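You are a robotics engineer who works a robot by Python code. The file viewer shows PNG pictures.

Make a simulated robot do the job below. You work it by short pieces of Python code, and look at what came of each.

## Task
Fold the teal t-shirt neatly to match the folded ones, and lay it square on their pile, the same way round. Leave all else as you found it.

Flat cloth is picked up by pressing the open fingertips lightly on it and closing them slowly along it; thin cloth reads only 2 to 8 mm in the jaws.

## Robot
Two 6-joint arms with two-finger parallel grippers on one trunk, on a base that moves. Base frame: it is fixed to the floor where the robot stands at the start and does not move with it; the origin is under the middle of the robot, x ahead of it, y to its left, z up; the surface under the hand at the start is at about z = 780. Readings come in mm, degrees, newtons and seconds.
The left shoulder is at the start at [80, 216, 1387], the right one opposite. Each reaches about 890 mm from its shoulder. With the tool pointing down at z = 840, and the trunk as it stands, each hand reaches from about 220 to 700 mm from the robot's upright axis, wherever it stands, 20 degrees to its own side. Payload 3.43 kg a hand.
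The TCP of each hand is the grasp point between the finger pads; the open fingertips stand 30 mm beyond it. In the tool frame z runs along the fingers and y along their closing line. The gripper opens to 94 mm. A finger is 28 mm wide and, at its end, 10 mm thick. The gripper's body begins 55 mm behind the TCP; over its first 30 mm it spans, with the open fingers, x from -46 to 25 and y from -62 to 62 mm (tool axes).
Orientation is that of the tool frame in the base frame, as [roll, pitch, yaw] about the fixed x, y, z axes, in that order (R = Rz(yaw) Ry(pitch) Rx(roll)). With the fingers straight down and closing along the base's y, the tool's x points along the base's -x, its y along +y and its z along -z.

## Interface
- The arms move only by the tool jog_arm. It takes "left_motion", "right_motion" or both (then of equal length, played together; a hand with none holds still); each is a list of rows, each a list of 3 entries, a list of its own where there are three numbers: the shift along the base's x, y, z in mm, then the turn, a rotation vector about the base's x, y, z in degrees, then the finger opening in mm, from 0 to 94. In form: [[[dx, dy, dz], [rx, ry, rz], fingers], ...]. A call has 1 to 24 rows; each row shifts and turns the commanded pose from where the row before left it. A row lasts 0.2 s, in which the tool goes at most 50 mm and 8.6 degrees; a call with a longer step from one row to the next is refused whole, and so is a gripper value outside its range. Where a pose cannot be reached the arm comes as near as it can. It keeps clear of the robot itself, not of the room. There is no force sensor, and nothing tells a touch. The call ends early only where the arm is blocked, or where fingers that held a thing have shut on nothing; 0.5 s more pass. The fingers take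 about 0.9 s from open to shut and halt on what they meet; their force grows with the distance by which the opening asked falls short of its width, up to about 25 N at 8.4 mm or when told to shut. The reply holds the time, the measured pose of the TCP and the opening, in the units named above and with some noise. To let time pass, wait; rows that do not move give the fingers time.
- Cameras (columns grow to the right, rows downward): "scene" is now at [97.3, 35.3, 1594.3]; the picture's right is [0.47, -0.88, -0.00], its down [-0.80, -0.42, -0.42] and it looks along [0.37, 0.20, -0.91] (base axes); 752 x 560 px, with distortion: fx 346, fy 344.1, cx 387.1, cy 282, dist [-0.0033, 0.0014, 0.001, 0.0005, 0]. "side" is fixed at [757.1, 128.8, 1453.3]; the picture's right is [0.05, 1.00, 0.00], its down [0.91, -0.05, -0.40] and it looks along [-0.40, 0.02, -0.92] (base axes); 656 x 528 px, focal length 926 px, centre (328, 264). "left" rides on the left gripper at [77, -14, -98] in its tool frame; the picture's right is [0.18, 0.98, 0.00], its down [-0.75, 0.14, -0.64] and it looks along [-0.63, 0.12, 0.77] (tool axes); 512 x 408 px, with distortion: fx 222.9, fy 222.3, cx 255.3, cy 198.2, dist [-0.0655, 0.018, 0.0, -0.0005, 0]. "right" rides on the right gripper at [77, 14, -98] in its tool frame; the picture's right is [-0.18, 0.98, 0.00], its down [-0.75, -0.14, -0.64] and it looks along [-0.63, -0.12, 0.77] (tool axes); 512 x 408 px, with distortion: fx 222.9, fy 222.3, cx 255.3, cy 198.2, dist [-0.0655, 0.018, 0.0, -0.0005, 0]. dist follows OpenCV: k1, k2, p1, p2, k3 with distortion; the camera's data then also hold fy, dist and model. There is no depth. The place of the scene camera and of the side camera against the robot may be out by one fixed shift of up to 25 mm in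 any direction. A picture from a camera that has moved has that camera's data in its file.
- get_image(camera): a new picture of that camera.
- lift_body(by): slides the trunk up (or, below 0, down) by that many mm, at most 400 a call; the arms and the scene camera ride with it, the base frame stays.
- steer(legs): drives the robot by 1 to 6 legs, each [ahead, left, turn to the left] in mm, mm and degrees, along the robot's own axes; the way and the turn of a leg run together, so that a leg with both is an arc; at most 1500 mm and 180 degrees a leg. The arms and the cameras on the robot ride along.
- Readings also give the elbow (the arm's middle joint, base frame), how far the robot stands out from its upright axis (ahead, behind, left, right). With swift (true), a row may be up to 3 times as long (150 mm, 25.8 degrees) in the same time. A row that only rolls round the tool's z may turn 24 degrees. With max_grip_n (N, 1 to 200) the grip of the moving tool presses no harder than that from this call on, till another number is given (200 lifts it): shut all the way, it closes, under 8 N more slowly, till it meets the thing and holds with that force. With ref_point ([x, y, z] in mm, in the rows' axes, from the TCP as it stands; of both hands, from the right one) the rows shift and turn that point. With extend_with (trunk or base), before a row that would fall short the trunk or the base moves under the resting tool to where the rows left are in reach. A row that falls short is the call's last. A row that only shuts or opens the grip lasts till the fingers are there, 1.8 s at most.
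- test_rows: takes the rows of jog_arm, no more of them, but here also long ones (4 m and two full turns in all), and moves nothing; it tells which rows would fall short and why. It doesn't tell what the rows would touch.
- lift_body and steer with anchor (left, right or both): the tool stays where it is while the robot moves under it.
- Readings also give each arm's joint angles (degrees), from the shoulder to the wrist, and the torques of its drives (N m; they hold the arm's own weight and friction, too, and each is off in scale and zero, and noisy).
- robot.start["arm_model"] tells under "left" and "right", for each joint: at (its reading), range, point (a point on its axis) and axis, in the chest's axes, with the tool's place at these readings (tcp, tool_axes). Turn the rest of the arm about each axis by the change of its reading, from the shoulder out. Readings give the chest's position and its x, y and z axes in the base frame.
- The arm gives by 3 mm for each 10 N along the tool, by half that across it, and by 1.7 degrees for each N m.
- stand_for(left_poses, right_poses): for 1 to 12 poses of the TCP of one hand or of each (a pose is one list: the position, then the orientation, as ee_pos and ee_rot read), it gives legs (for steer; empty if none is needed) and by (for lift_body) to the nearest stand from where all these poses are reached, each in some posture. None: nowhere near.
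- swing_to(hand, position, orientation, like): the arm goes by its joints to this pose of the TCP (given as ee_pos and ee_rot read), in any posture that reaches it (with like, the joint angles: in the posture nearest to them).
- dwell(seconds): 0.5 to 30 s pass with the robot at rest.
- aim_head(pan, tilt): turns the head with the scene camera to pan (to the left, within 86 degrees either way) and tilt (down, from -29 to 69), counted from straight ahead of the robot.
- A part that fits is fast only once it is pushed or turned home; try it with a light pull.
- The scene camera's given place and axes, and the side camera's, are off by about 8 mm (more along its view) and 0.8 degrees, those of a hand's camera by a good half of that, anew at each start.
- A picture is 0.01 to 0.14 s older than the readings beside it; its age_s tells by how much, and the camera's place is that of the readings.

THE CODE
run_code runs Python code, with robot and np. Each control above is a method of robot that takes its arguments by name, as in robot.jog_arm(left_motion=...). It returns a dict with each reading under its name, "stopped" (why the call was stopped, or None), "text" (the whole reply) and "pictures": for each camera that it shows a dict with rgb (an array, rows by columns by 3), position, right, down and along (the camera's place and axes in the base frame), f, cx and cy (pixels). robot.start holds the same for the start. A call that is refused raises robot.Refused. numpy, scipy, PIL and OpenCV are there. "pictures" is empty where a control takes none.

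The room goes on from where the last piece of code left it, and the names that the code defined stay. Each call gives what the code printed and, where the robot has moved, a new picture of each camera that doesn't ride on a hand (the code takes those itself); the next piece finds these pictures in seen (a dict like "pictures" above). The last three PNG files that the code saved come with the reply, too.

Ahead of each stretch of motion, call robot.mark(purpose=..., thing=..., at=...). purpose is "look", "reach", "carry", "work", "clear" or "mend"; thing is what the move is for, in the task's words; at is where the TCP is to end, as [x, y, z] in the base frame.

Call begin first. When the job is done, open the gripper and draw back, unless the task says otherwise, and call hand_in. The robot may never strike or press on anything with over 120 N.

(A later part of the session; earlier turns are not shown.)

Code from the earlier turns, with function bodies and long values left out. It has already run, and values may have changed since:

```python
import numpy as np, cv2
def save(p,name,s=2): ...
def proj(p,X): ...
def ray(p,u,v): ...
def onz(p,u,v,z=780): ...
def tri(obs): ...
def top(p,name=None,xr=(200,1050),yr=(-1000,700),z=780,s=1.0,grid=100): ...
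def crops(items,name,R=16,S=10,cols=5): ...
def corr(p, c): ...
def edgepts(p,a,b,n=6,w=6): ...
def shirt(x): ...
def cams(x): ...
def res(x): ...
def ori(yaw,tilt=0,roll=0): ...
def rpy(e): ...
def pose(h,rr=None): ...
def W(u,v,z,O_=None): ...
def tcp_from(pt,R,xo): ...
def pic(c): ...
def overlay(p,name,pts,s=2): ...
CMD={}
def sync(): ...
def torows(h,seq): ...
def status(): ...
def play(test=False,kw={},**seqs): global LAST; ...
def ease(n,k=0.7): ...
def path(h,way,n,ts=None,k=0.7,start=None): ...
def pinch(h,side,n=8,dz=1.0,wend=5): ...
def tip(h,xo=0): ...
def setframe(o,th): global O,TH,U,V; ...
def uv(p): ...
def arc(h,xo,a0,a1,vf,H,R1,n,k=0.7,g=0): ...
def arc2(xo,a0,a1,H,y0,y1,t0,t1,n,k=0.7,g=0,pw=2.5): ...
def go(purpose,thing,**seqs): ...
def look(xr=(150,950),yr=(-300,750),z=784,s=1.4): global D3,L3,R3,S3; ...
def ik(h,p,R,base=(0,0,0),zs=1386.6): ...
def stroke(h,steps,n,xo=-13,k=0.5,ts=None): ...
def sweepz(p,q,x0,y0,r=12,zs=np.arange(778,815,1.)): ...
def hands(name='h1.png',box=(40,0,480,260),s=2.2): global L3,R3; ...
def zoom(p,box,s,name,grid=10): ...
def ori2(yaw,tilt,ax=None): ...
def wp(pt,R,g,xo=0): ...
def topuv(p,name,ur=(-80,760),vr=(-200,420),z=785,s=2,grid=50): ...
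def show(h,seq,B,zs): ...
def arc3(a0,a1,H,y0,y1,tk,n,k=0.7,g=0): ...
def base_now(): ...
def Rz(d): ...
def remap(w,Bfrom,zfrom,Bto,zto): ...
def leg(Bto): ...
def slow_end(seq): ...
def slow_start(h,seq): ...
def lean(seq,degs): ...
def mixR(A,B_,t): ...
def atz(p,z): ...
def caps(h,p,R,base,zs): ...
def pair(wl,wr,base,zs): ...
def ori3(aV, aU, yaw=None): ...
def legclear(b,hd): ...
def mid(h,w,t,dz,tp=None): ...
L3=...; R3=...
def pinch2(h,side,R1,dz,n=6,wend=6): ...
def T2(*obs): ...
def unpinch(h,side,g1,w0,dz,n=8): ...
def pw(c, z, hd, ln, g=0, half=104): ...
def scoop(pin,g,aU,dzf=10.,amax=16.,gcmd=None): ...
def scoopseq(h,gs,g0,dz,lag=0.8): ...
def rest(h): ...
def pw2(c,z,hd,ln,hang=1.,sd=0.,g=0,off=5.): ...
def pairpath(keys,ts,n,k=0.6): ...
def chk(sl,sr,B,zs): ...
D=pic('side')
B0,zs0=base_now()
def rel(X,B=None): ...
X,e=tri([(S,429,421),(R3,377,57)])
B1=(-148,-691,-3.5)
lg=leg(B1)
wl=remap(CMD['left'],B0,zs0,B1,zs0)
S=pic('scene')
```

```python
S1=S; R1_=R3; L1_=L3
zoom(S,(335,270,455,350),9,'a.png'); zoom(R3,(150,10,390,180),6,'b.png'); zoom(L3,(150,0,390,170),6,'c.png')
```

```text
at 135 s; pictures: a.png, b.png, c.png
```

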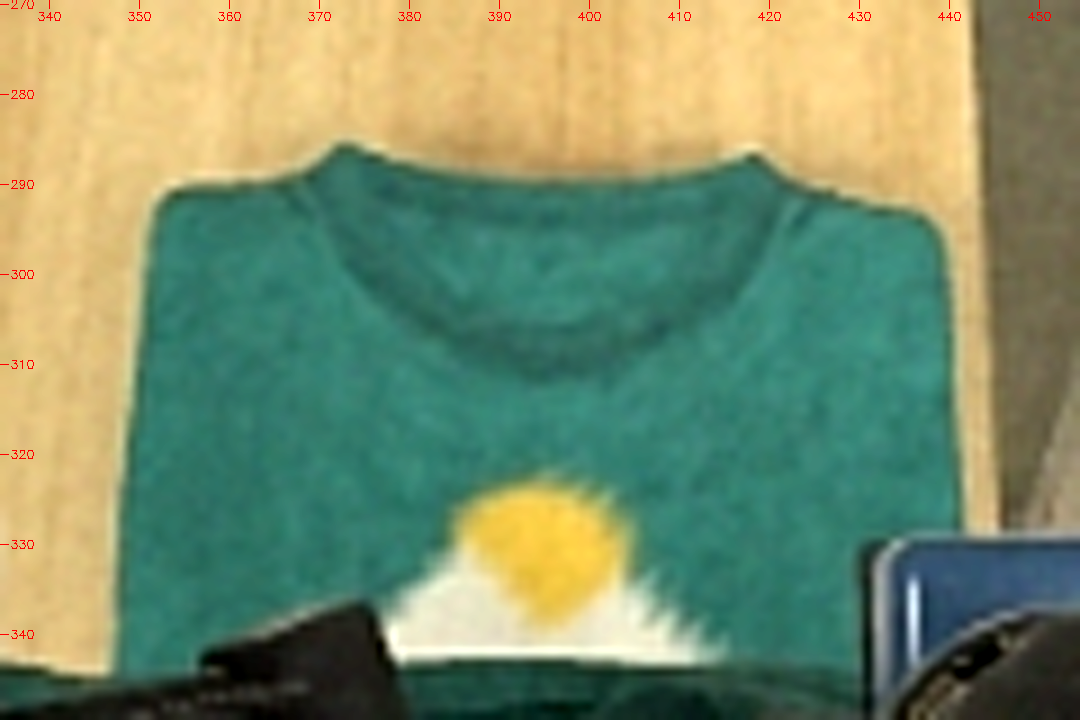

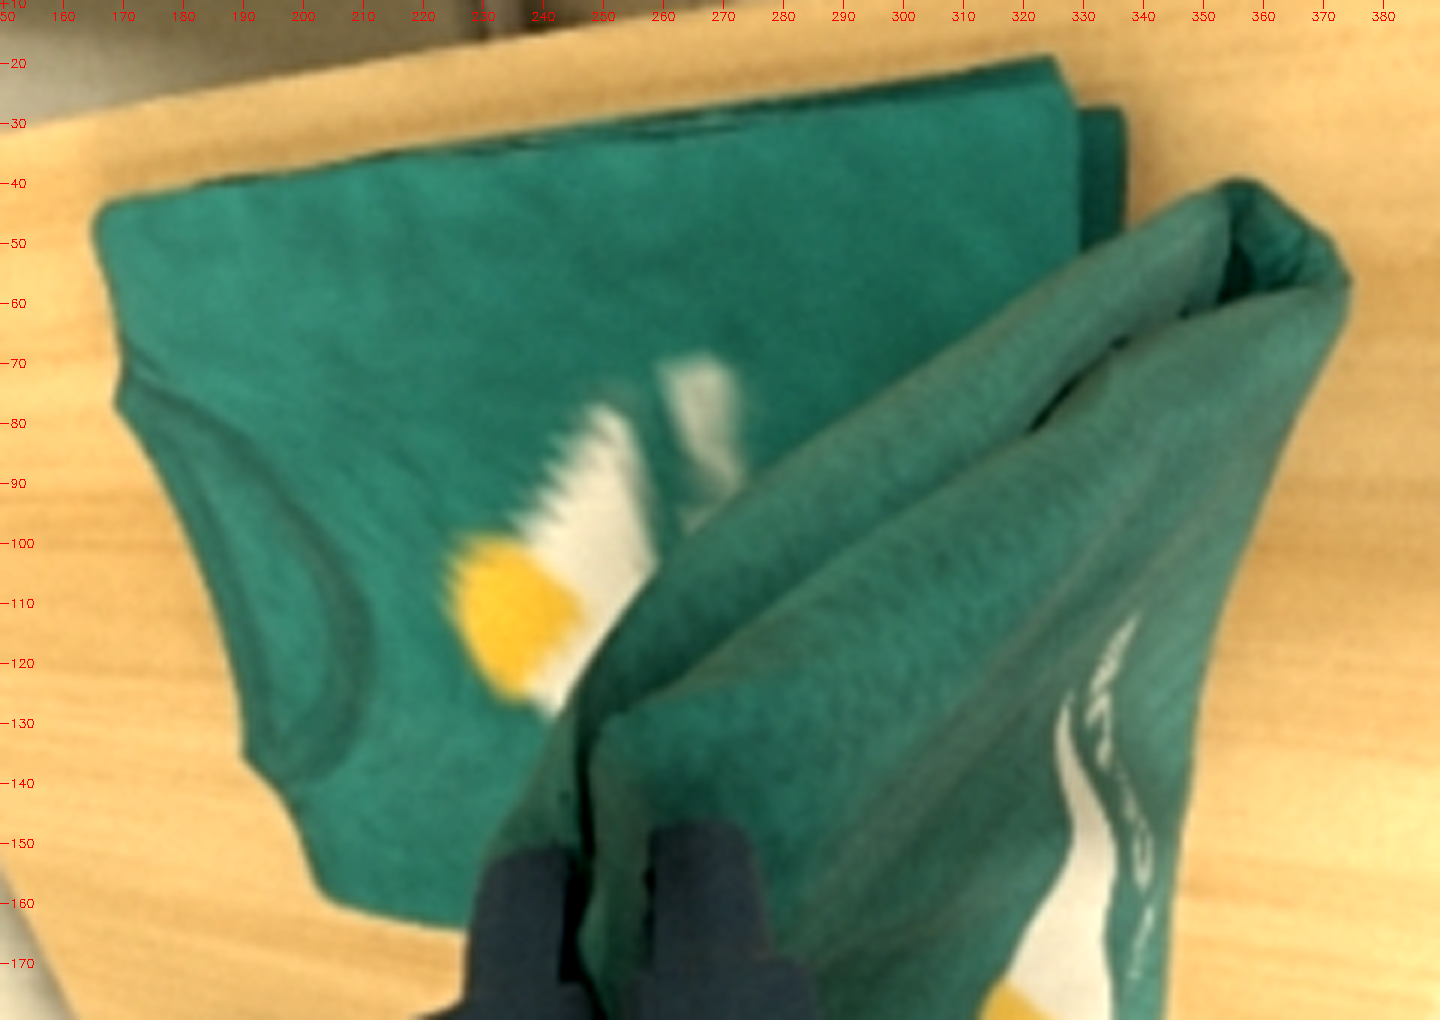

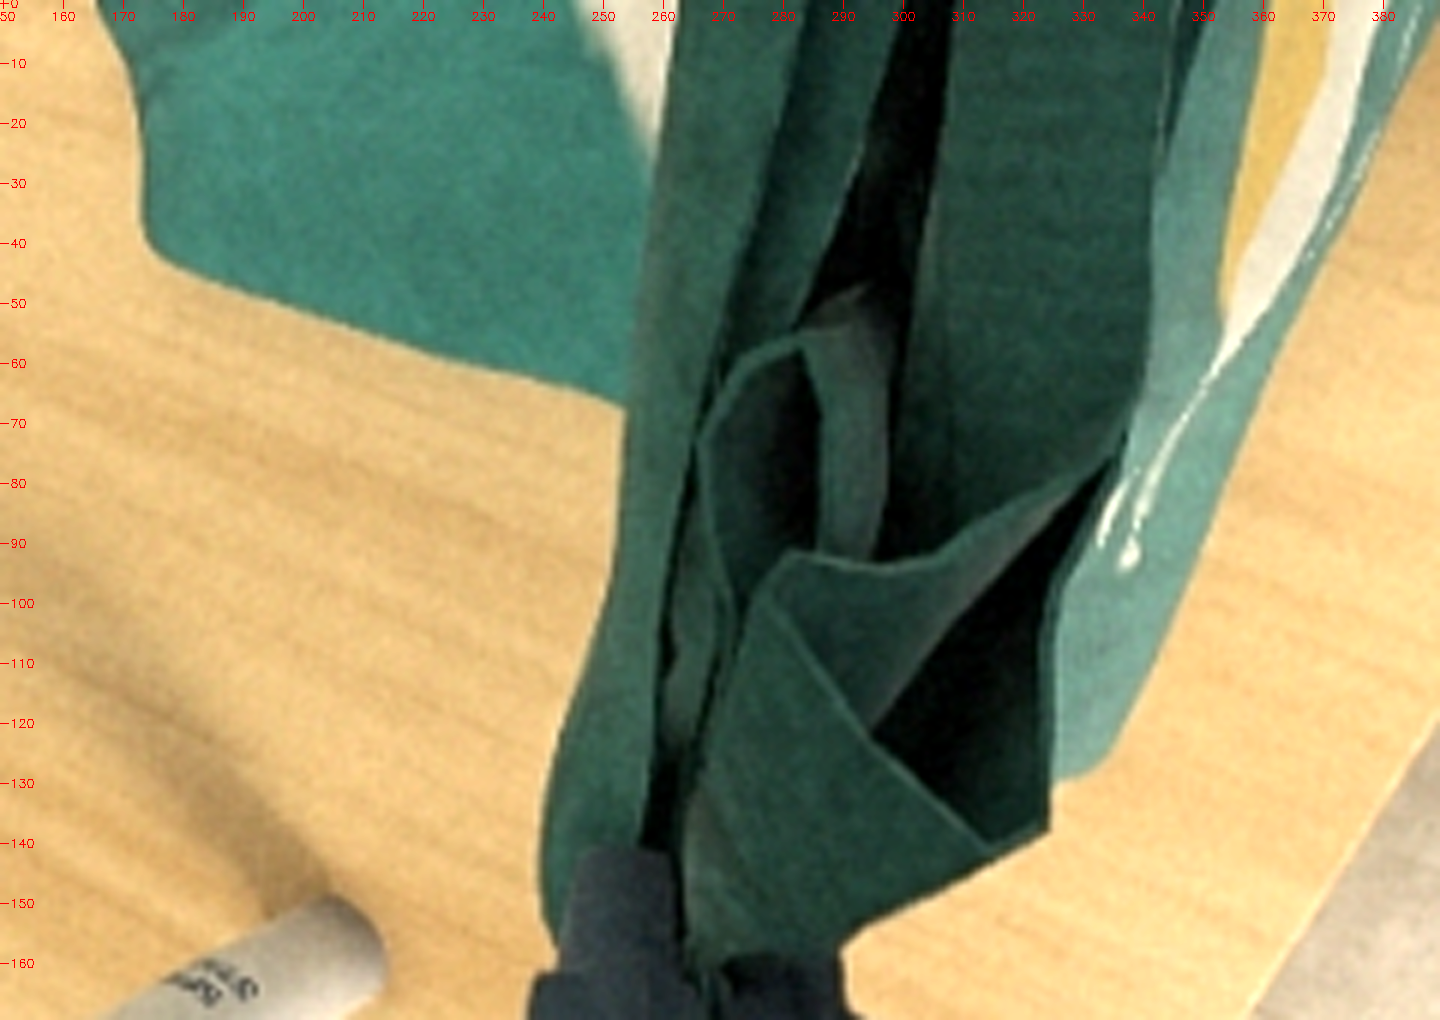

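```python
def T3(nm,*obs):
    X,e=tri(obs); print(nm,X,e); return X
cl=T3('collar L',(S1,372.8,285.3),(R1_,190,135.5)); cr=T3('collar R',(S1,418,286.5),(R1_,168.5,77))
T3('shoulder L',(S1,352.5,291.2),(R1_,203.5,159),(L1_,175,41.5)); T3('shoulder R',(S1,438,294),(R1_,166,44))
T3('sun tip',(S1,395.3,339.3),(R1_,246.5,113))
T3('hang R',(S1,431,421),(R1_,374.5,57)); T3('hang L',(S1,323,407.5),(L1_,333,127))
for nm,q in dict(cl=(372.8,285.3),cr=(418,286.5),sl=(352.5,291.2),sr=(438,294),l2=(347,343),r2=(441.3,329),nr=(444.5,394),sun=(395.3,339.3)).items(): print(nm,onz(S1,*q,835))
print('nr from R', onz(R1_,325,19,835),onz(R1_,329,28,835),onz(R1_,329,50,835), 'table corner',onz(S1,453,457,780))
top(S1,'a.png',xr=(150,750),yr=(-1000,-450),z=835,s=1.8,grid=50);top(R1_,'b.png',xr=(150,750),yr=(-1000,-450),z=835,s=1.8,grid=50);
```

```text
collar L [ 671.9 -670.3  814.4] [array([ 0.1, -0.2]), array([0.2, 0.1])]
collar R [ 662.8 -817.8  815.9] [array([ 0.2, -0.2]), array([0.4, 0.2])]
shoulder L [ 642.3 -605.7  826.3] [array([ 0.1, -0.6]), array([0.4, 0.2]), array([ 0.5, -0.3])]
shoulder R [ 630.  -879.1  817.8] [array([ 0.2, -0.2]), array([0.3, 0.3])]
sun tip [ 462.3 -734.1  834. ] [array([ 0.1, -0.3]), array([0.4, 0. ])]
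hang R [ 235.6 -810.4  836.6] [array([-0.6, -1.1]), array([ 2.2, -1.5])]
hang L [ 275.8 -541.4  830.1] [array([-0.6, -0.5]), array([ 0.9, -0.7])]
cl [ 655.8 -670.3  835. ]
cr [ 648.  -814.3  835. ]
sl [ 633.8 -606.3  835. ]
sr [ 617.3 -874.7  835. ]
l2 [ 452.4 -596.6  835. ]
r2 [ 491.6 -869.5  835. ]
nr [ 299.8 -854.   835. ]
sun [ 461.  -733.8  835. ]
nr from R [ 303.3 -861.4  835. ] [ 298.2 -850.4  835. ] [ 298.7 -824.   835. ] table corner [ 161.4 -864.9  780. ]
at 135 s; pictures: a.png, b.png
```

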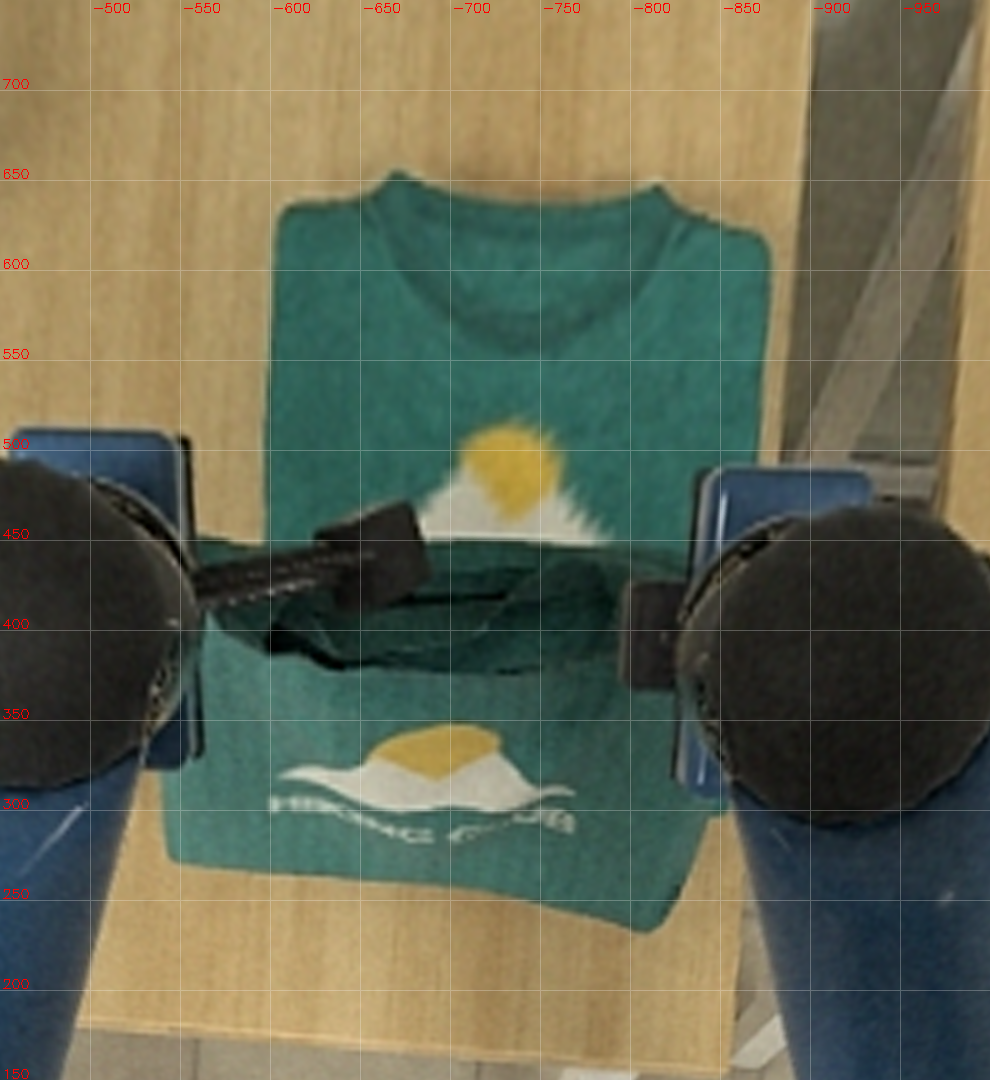

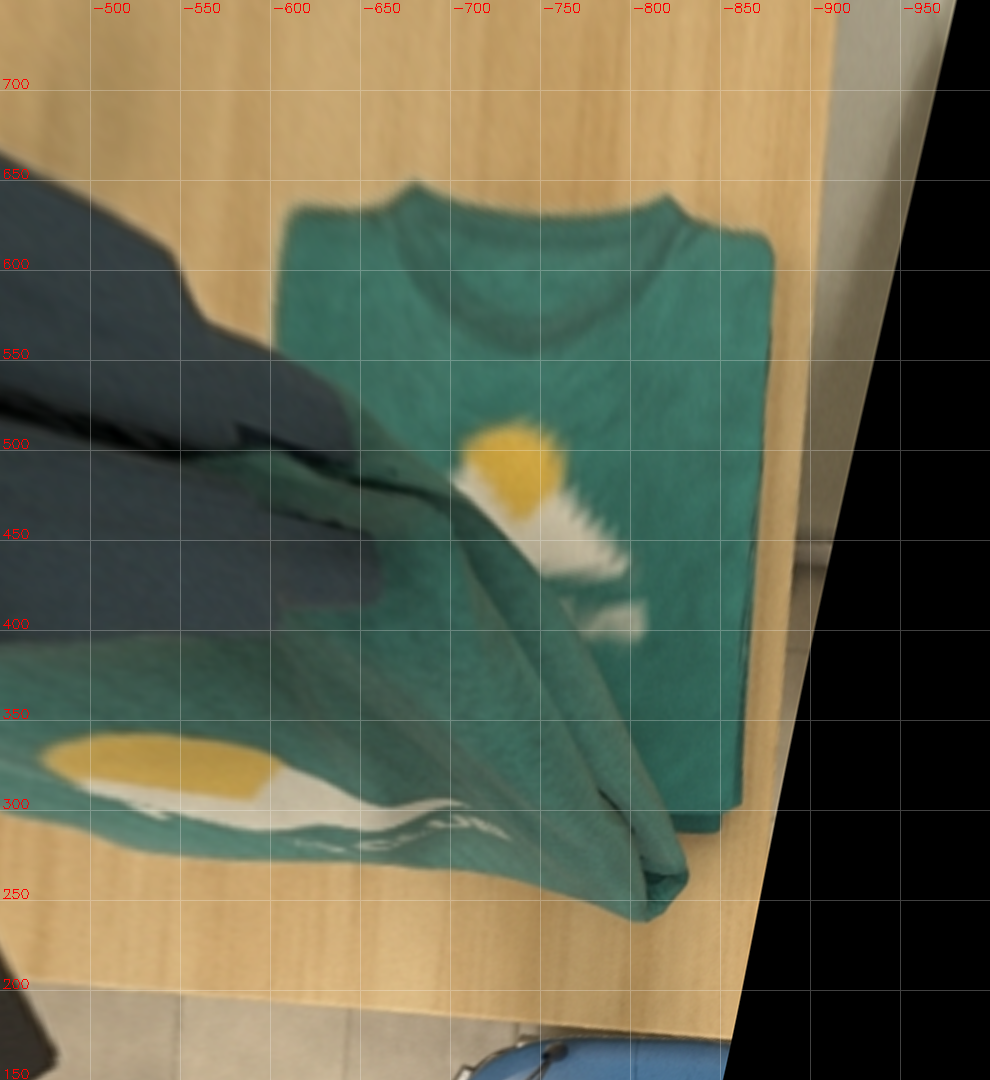

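```python
setframe([305,-722],3.5)
B1,zs1=base_now(); tl,tr=tip('left'),tip('right'); c1=(tl+tr)/2; print(uv(tl),uv(tr),uv(np.r_[B1[:2],0]))
K=lambda u,v,z,hd,ln,hang: list(W(u,v,z))+[hd,ln,hang,0]
keys=[list(c1)+[B1[2],28,1,0],K(-8,-14,1110,-4.2,26,1),K(-9,36,1090,-4.5,22,.9),K(-7,100,1036,-4.5,16,.7),K(-5,150,988,-4.5,12,.5)]
sl,sr=pairpath(keys,[0,.24,.47,.76,1],17,k=0.5); chk(sl,sr,B1,zs1); play(test=True,left=sl,right=sr)
for zs in (1340,1300,1270,1240):
    print(zs)
    for v,z,lns in ((150,988,(12,20,30,40)),(215,925,(5,15,25)),(279,846,(-10,-5,0,5,10)),(375,852,(15,20,25,30,40))):
        print('  ',v,[(ln,round(pair(*pw2(W(0,v,0),z,-4.5,ln,0),B1,zs)[0])) for ln in lns])
```

```text
[ 132.9  -25.7 1113.5] [ -77.5  -18.1 1104. ] [  11.4 -431.5    0. ]
[(28, 60, 106, 103, 310, 310), (28, 60, 106, 103, 315, 308), (24, 60, 107, 104, 320, 306), (24, 60, 107, 104, 326, 305), (20, 60, 108, 105, 331, 307), (16, 60, 109, 106, 343, 318), (20, 60, 108, 106, 363, 338), (24, 60, 107, 106, 387, 361), (28, 60, 106, 105, 409, 383), (32, 60, 105, 104, 434, 408), (40, 60, 103, 103, 458, 433), (39, 59, 101, 101, 481, 456), (39, 59, 99, 99, 502, 476), (39, 59, 97, 98, 521, 495), (39, 59, 95, 96, 537, 511), (39, 59, 93, 95, 550, 524), (39, 59, 92, 94, 561, 535)]
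rows [(17, 23, np.float64(1.6)), (17, 22, np.float64(1.6))]
every row is in reach
1340
   150 [(12, -32), (20, -8), (30, 32), (40, 38)]
   215 [(5, 16), (15, 38), (25, 38)]
   279 [(-10, -68), (-5, -48), (0, -29), (5, -11), (10, 6)]
   375 [(15, -62), (20, -46), (25, -32), (30, -19), (40, 0)]
1300
   150 [(12, -56), (20, -32), (30, 4), (40, 38)]
   215 [(5, -8), (15, 16), (25, 38)]
   279 [(-10, -55), (-5, -35), (0, -16), (5, 3), (10, 21)]
   375 [(15, -49), (20, -33), (25, -18), (30, -4), (40, 17)]
1270
   150 [(12, -72), (20, -52), (30, -16), (40, 32)]
   215 [(5, -24), (15, 0), (25, 32)]
   279 [(-10, -47), (-5, -26), (0, -7), (5, 12), (10, 31)]
   375 [(15, -40), (20, -24), (25, -8), (30, 6), (40, 29)]
1240
   150 [(12, -92), (20, -68), (30, -32), (40, 8)]
   215 [(5, -40), (15, -20), (25, 12)]
   279 [(-10, -39), (-5, -19), (0, 1), (5, 20), (10, 39)]
   375 [(15, -33), (20, -16), (25, 0), (30, 15), (40, 38)]
at 135 s; pictures: scene, side
```

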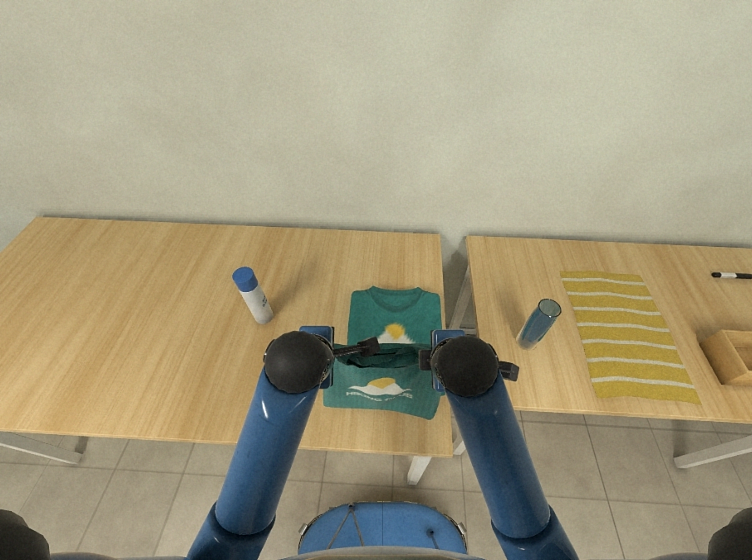

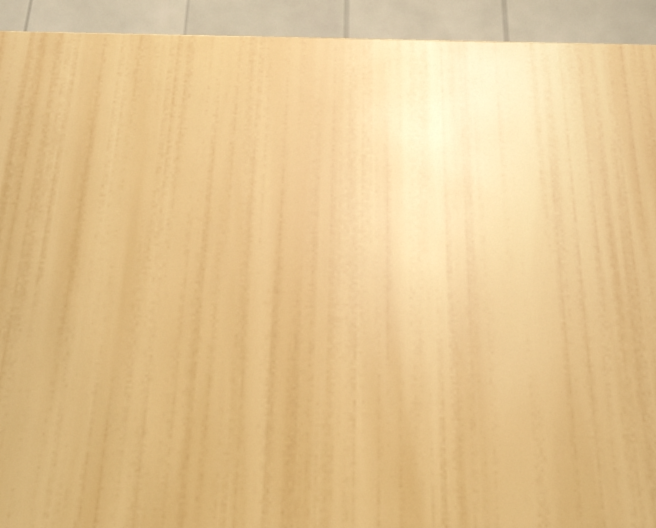

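```python
keys=[list(c1)+[B1[2],28,1,0],K(-8,-14,1110,-4.2,26,1),K(-9,36,1090,-4.5,23,.9),K(-7,110,1027,-4.5,20,.7)]
sl,sr=pairpath(keys,[0,.3,.6,1],14,k=0.55)
go('carry','teal t-shirt',left=sl,right=sr)
S=pic('scene'); topuv(S,'a.png',ur=(-220,220),vr=(-120,400),z=845,s=2); hands(box=(0,0,512,408),s=1.9)
```

```text
rows [(14, 21, np.float64(1.0)), (14, 21, np.float64(1.0))]
left [ 413.6 -631.  1058.5] err [-0.3 -1.2 -0.2] rot [ 0.1 -0.1 -0. ] w 6.6 tq [0.36, 12.4, 0.01, 7.22, -0.11, 0.46, 0.05]
right [ 394. -841. 1051.] err [-0.4 -1.  -0.7] rot [-0.1 -0.3 -0.1] w 7.0 tq [0.48, 9.79, 0.6, 8.34, -0.09, 0.39, 0.12]
t 138.8 stopped None chest [-125.2, -686.1, 1505.2] [-123.8, -686.2, -1.3]
at 139 s; pictures: scene, side, a.png, h1.png
```

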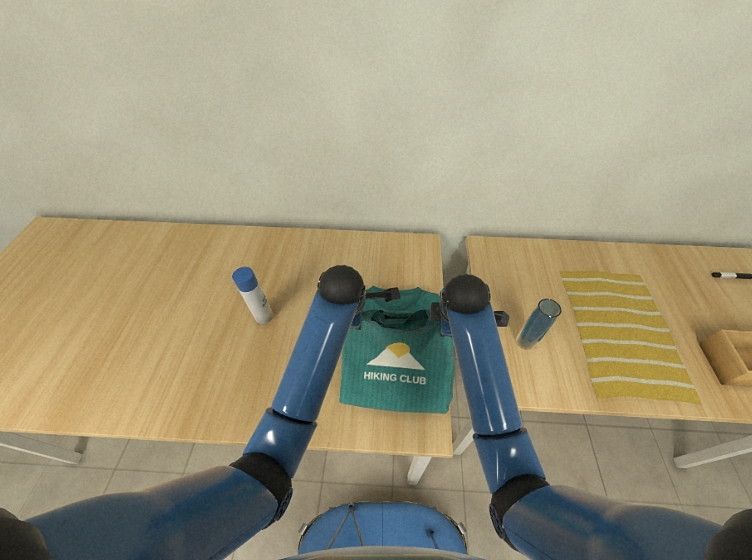

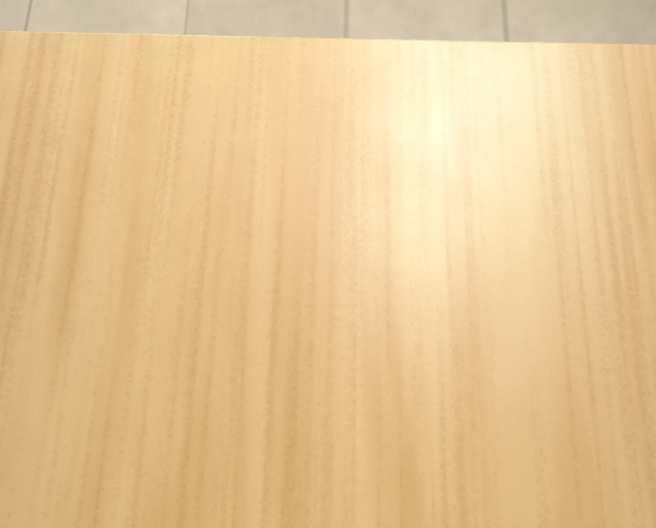

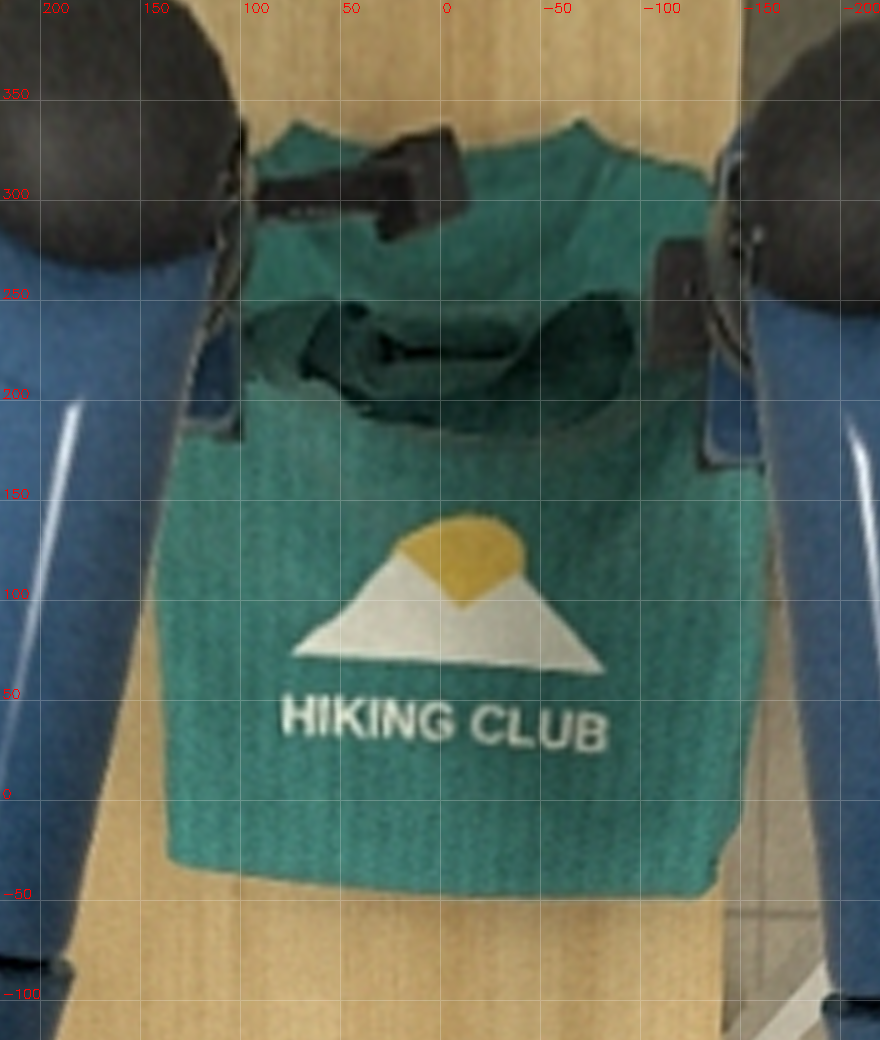

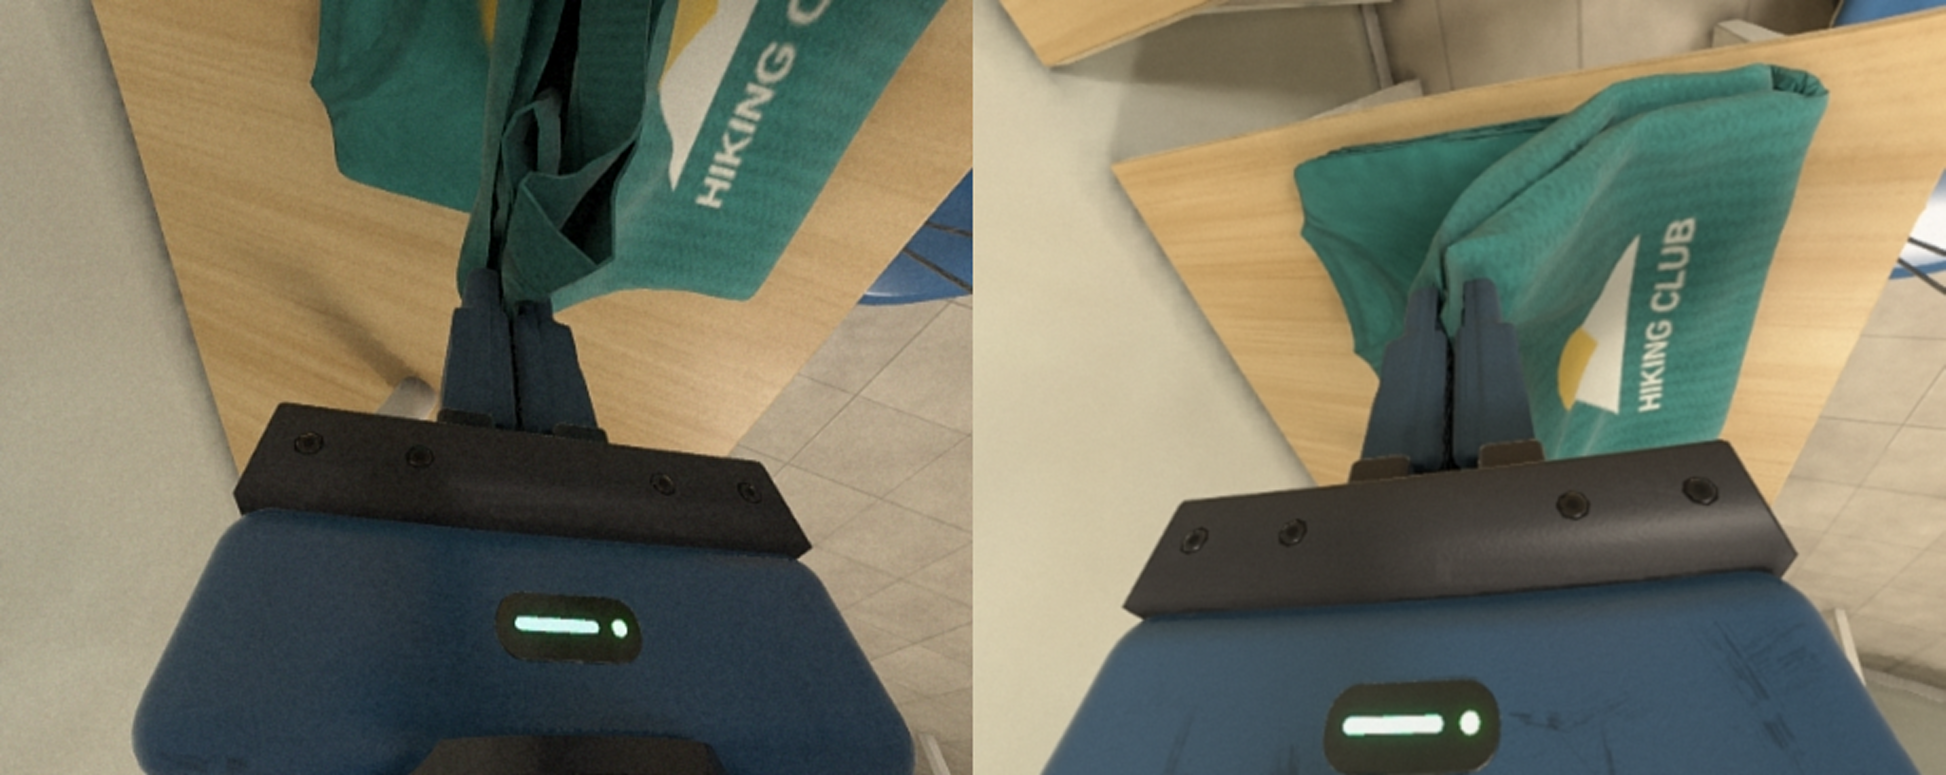

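```python
zoom(S,(325,330,470,430),8,'a.png'); zoom(R3,(270,10,470,230),4,'b.png'); zoom(L3,(300,0,512,180),4,'c.png')
```

```text
at 139 s; pictures: a.png, b.png, c.png
```

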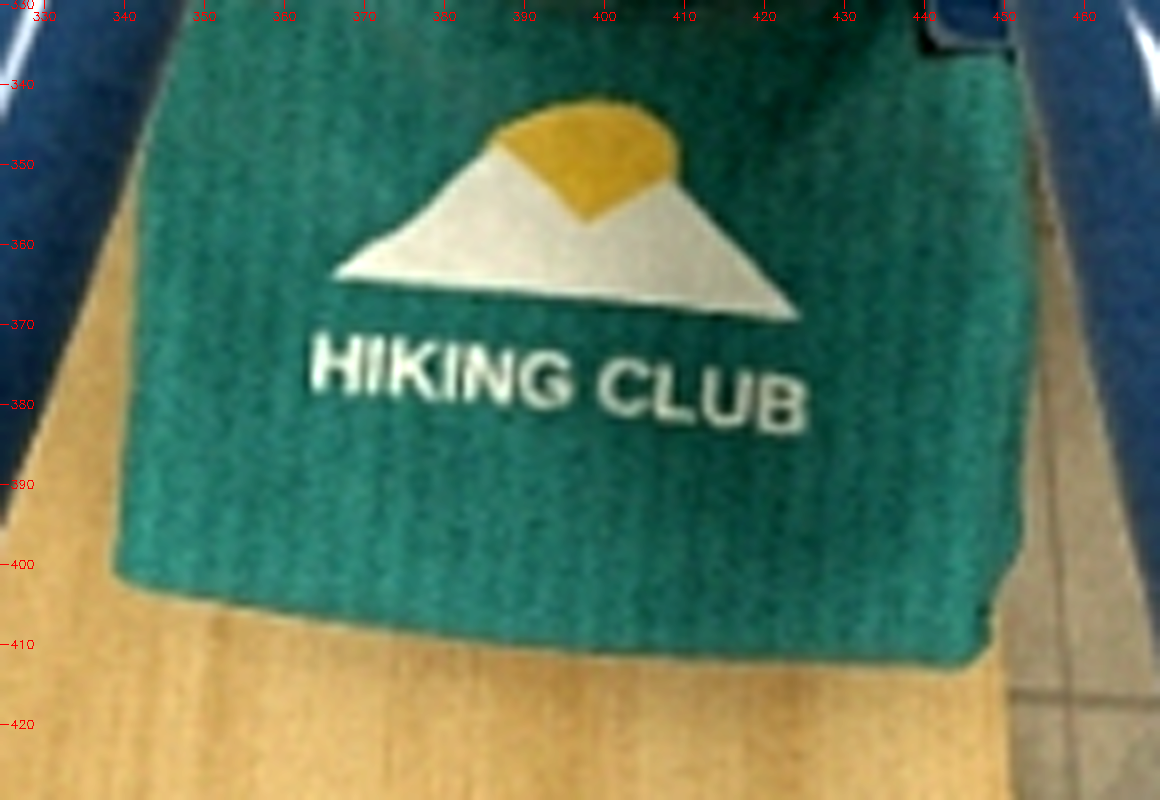

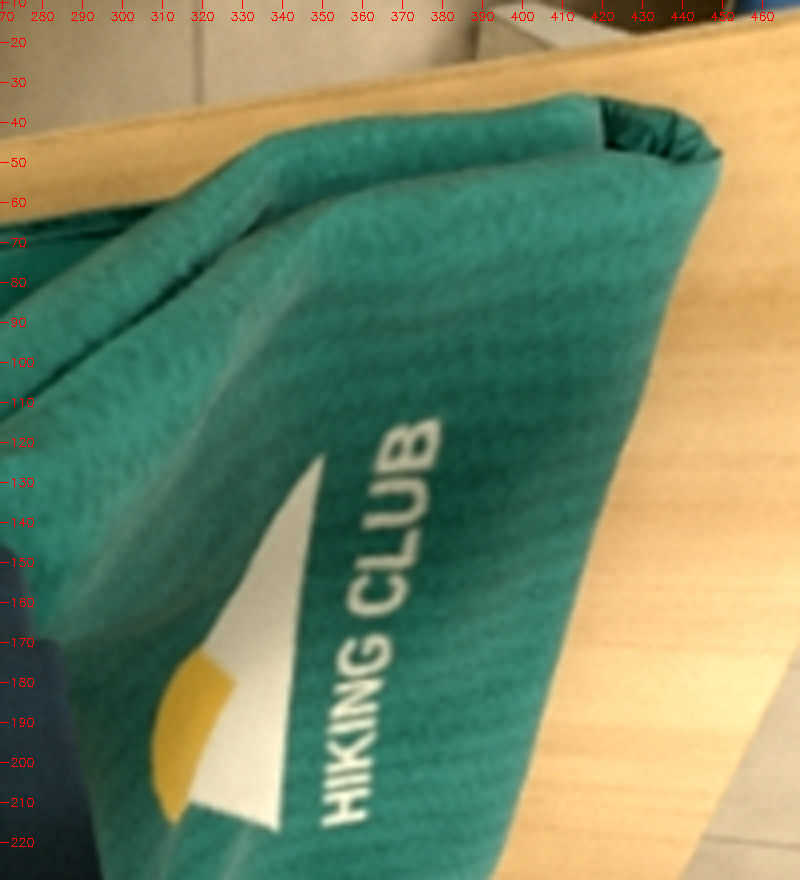

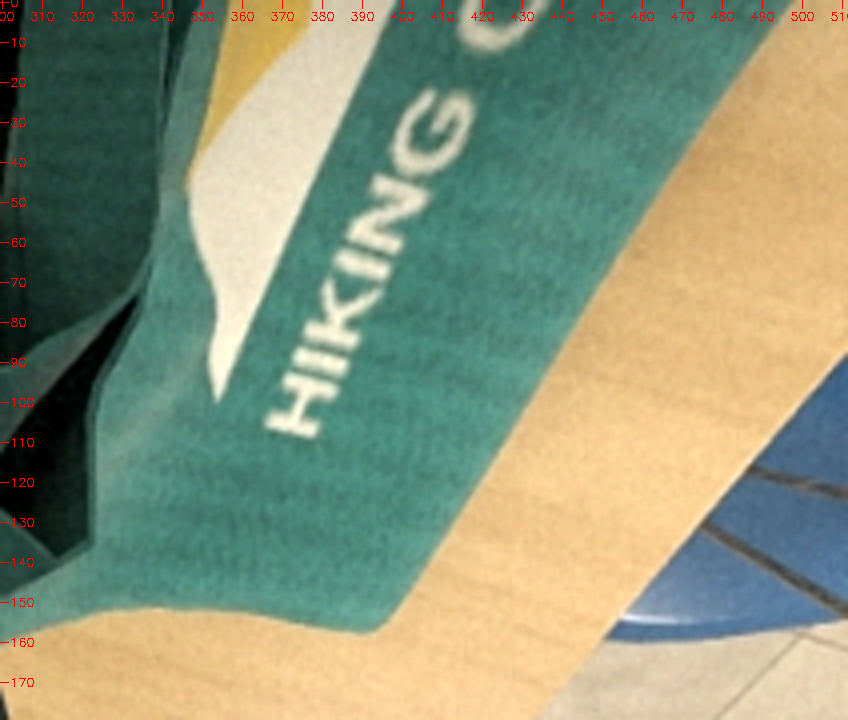

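```python
T2((S,339,401.5),(L3,394,156.5)); T2((S,446,412.5),(R3,449.5,48)); T2((S,365.8,364),(R3,339,217.5),(L3,353.5,101)); T2((S,424.6,369.3),(R3,350.3,122));
print(uv(tip('left')),uv(tip('right')))
```

```text
[136.5 -26.3 833.9] [array([0.2, 0.1]), array([-0.3,  0.3])]
[-134.  -41.  826.] [array([-0.4, -0.2]), array([ 0.9, -1.1])]
[ 73.2  59.1 878.3] [array([-0.1, -0.2]), array([-0.1, -0.2]), array([0.5, 0. ])]
[-79.4  50.8 875.3] [array([0. , 0.1]), array([-0.2,  0.1])]
[  98.5  113.3 1030.5] [-112.5  106.7 1023.5]
at 139 s; pictures: none, as the robot has not moved
```

```python
keys=[K(-7,110,1027,-4.5,20,.7),K(-4,148,1018,-2.6,18,.55),K(-3,196,952,-2.6,16,.35),K(-2,240,899,-2.6,14,.2)]
sl,sr=pairpath(keys,[0,.27,.66,1],13,k=0.55); chk(sl,sr,*base_now())
go('carry','teal t-shirt',left=sl,right=sr)
S=pic('scene'); topuv(S,'a.png',ur=(-220,220),vr=(-120,400),z=850,s=2); hands(box=(0,0,512,408),s=1.9)
```

```text
[(39, 59, 95, 95, 491, 468), (39, 59, 94, 94, 499, 477), (39, 59, 94, 94, 510, 489), (39, 59, 93, 93, 522, 502), (39, 59, 91, 92, 538, 518), (39, 59, 88, 89, 558, 538), (39, 59, 83, 85, 581, 560), (39, 59, 79, 81, 602, 581), (39, 59, 75, 77, 622, 601), (39, 59, 71, 74, 639, 618), (24, 59, 67, 71, 654, 633), (11, 59, 63, 68, 667, 645), (3, 59, 59, 66, 675, 654)]
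rows [(13, 24, np.float64(0.8)), (13, 24, np.float64(0.8))]
left [ 545.5 -634.2  929.4] err [-0.5 -1.1  0.3] rot [ 0.1  0.1 -0.1] w 6.6 tq [0.13, 19.79, 0.11, 6.57, -0.09, 0.39, 0.05]
right [ 527.8 -844.6  926.7] err [-0.6 -1.1 -0.4] rot [0.1 0.1 0. ] w 7.0 tq [-0.51, 17.54, 0.15, 8.48, -0.11, 0.31, 0.05]
t 142.6 stopped None chest [-125.1, -686.1, 1505.2] [-123.8, -686.2, -1.3]
at 143 s; pictures: scene, side, a.png, h1.png
```

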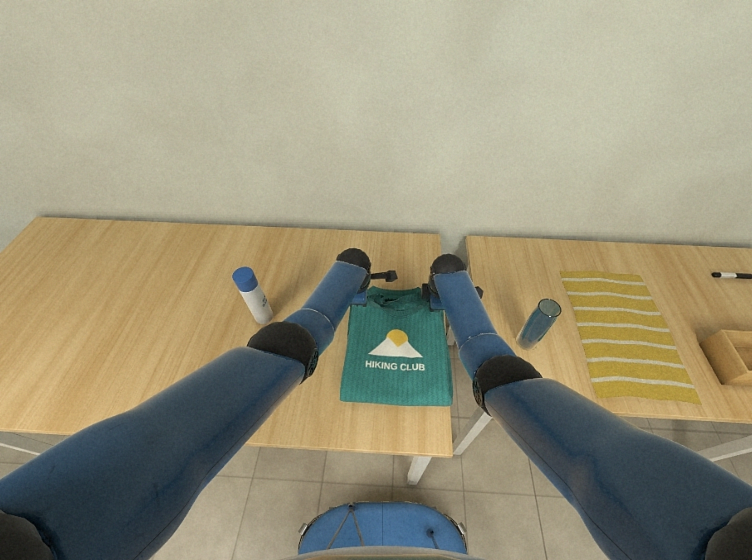

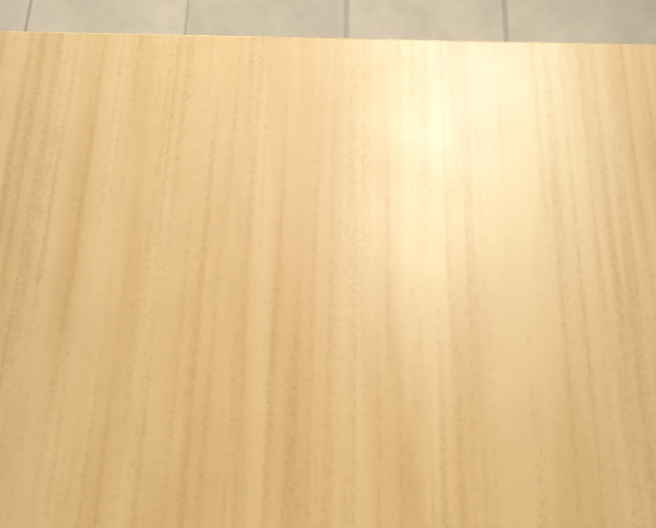

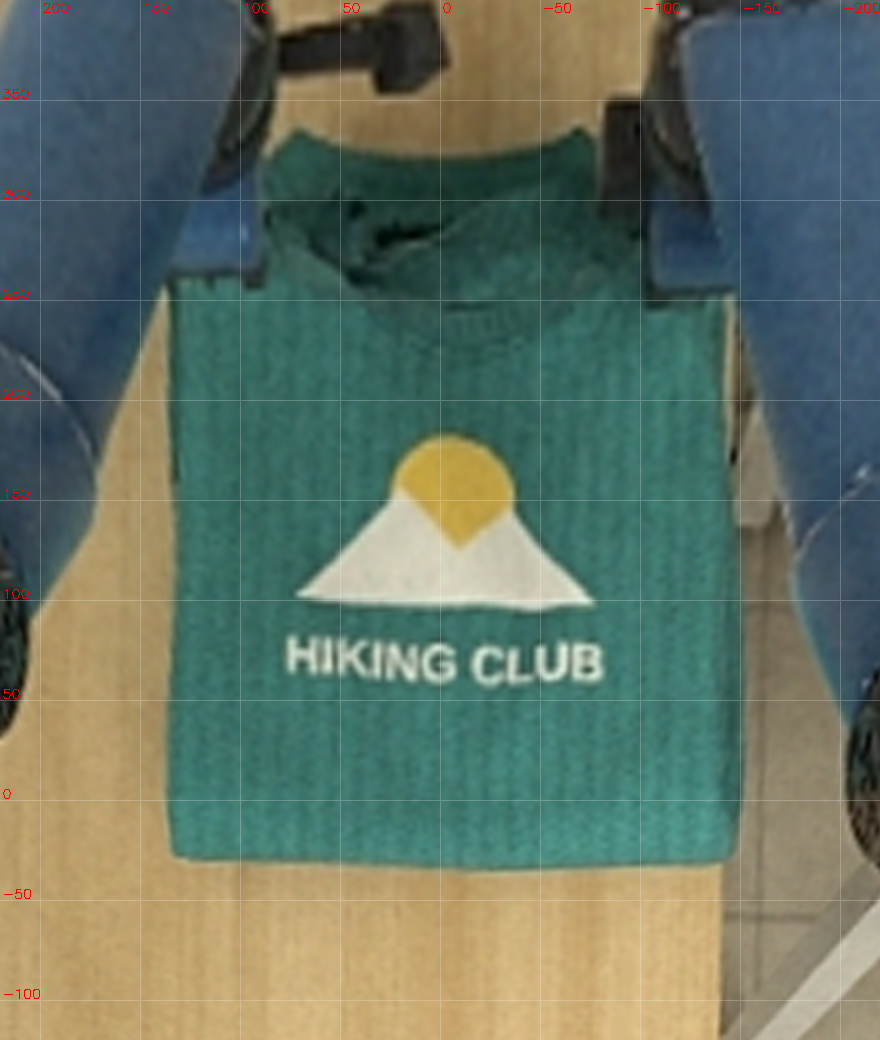

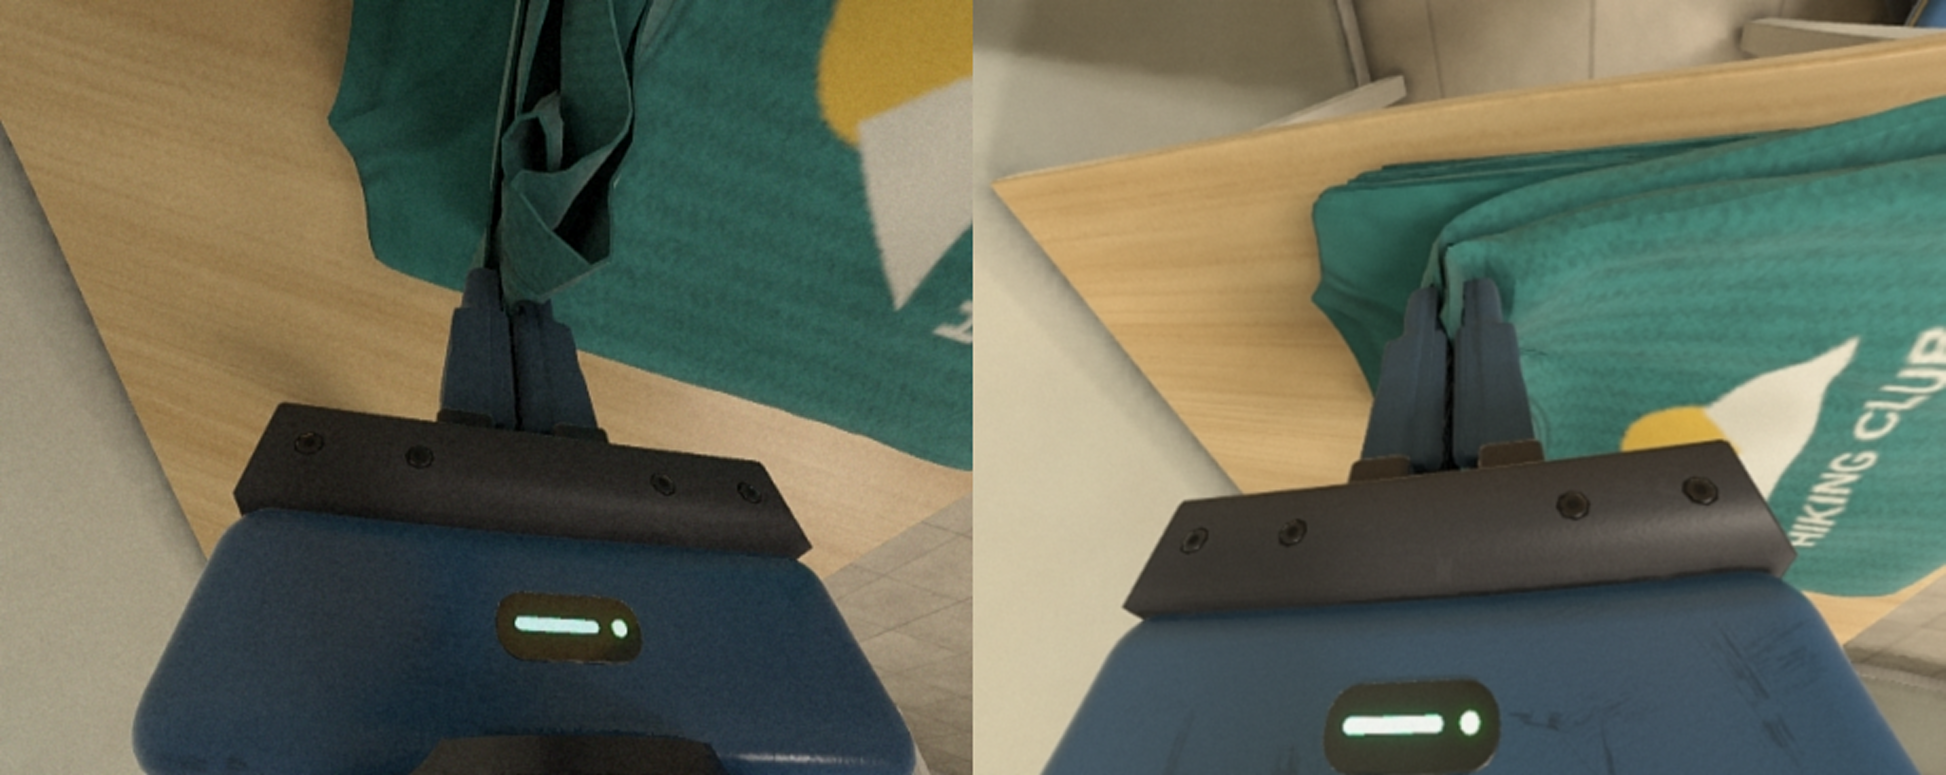

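```python
robot.mark(purpose='carry',thing='teal t-shirt',at=[float(a) for a in CMD['left'][0]])
LAST=robot.lift_body(by=-245,anchor='both'); status(); sync(); print(uv(tip('left')),uv(tip('right')))
S=pic('scene'); topuv(S,'a.png',ur=(-220,220),vr=(-120,400),z=850,s=2); hands(box=(0,0,512,408),s=1.9)
```

```text
left [ 546.1 -634.5  929.3] err [ 0.1 -1.4  0.2] rot [ 0.   0.1 -0.1] w 6.6 tq [0.22, 20.2, 0.1, 6.24, -0.09, 0.5, 0.06]
right [ 528.6 -844.7  927.3] err [ 0.2 -1.2  0.2] rot [0.1 0.1 0. ] w 7.0 tq [0.11, 18.24, 0.6, 6.82, -0.07, 0.29, 0.08]
t 146.7 stopped None chest [-124.9, -686.1, 1260.2] [-123.8, -686.2, -1.3]
[102.2 242.5 900.2] [-108.7  237.9  898.2]
at 147 s; pictures: scene, side, a.png, h1.png
```

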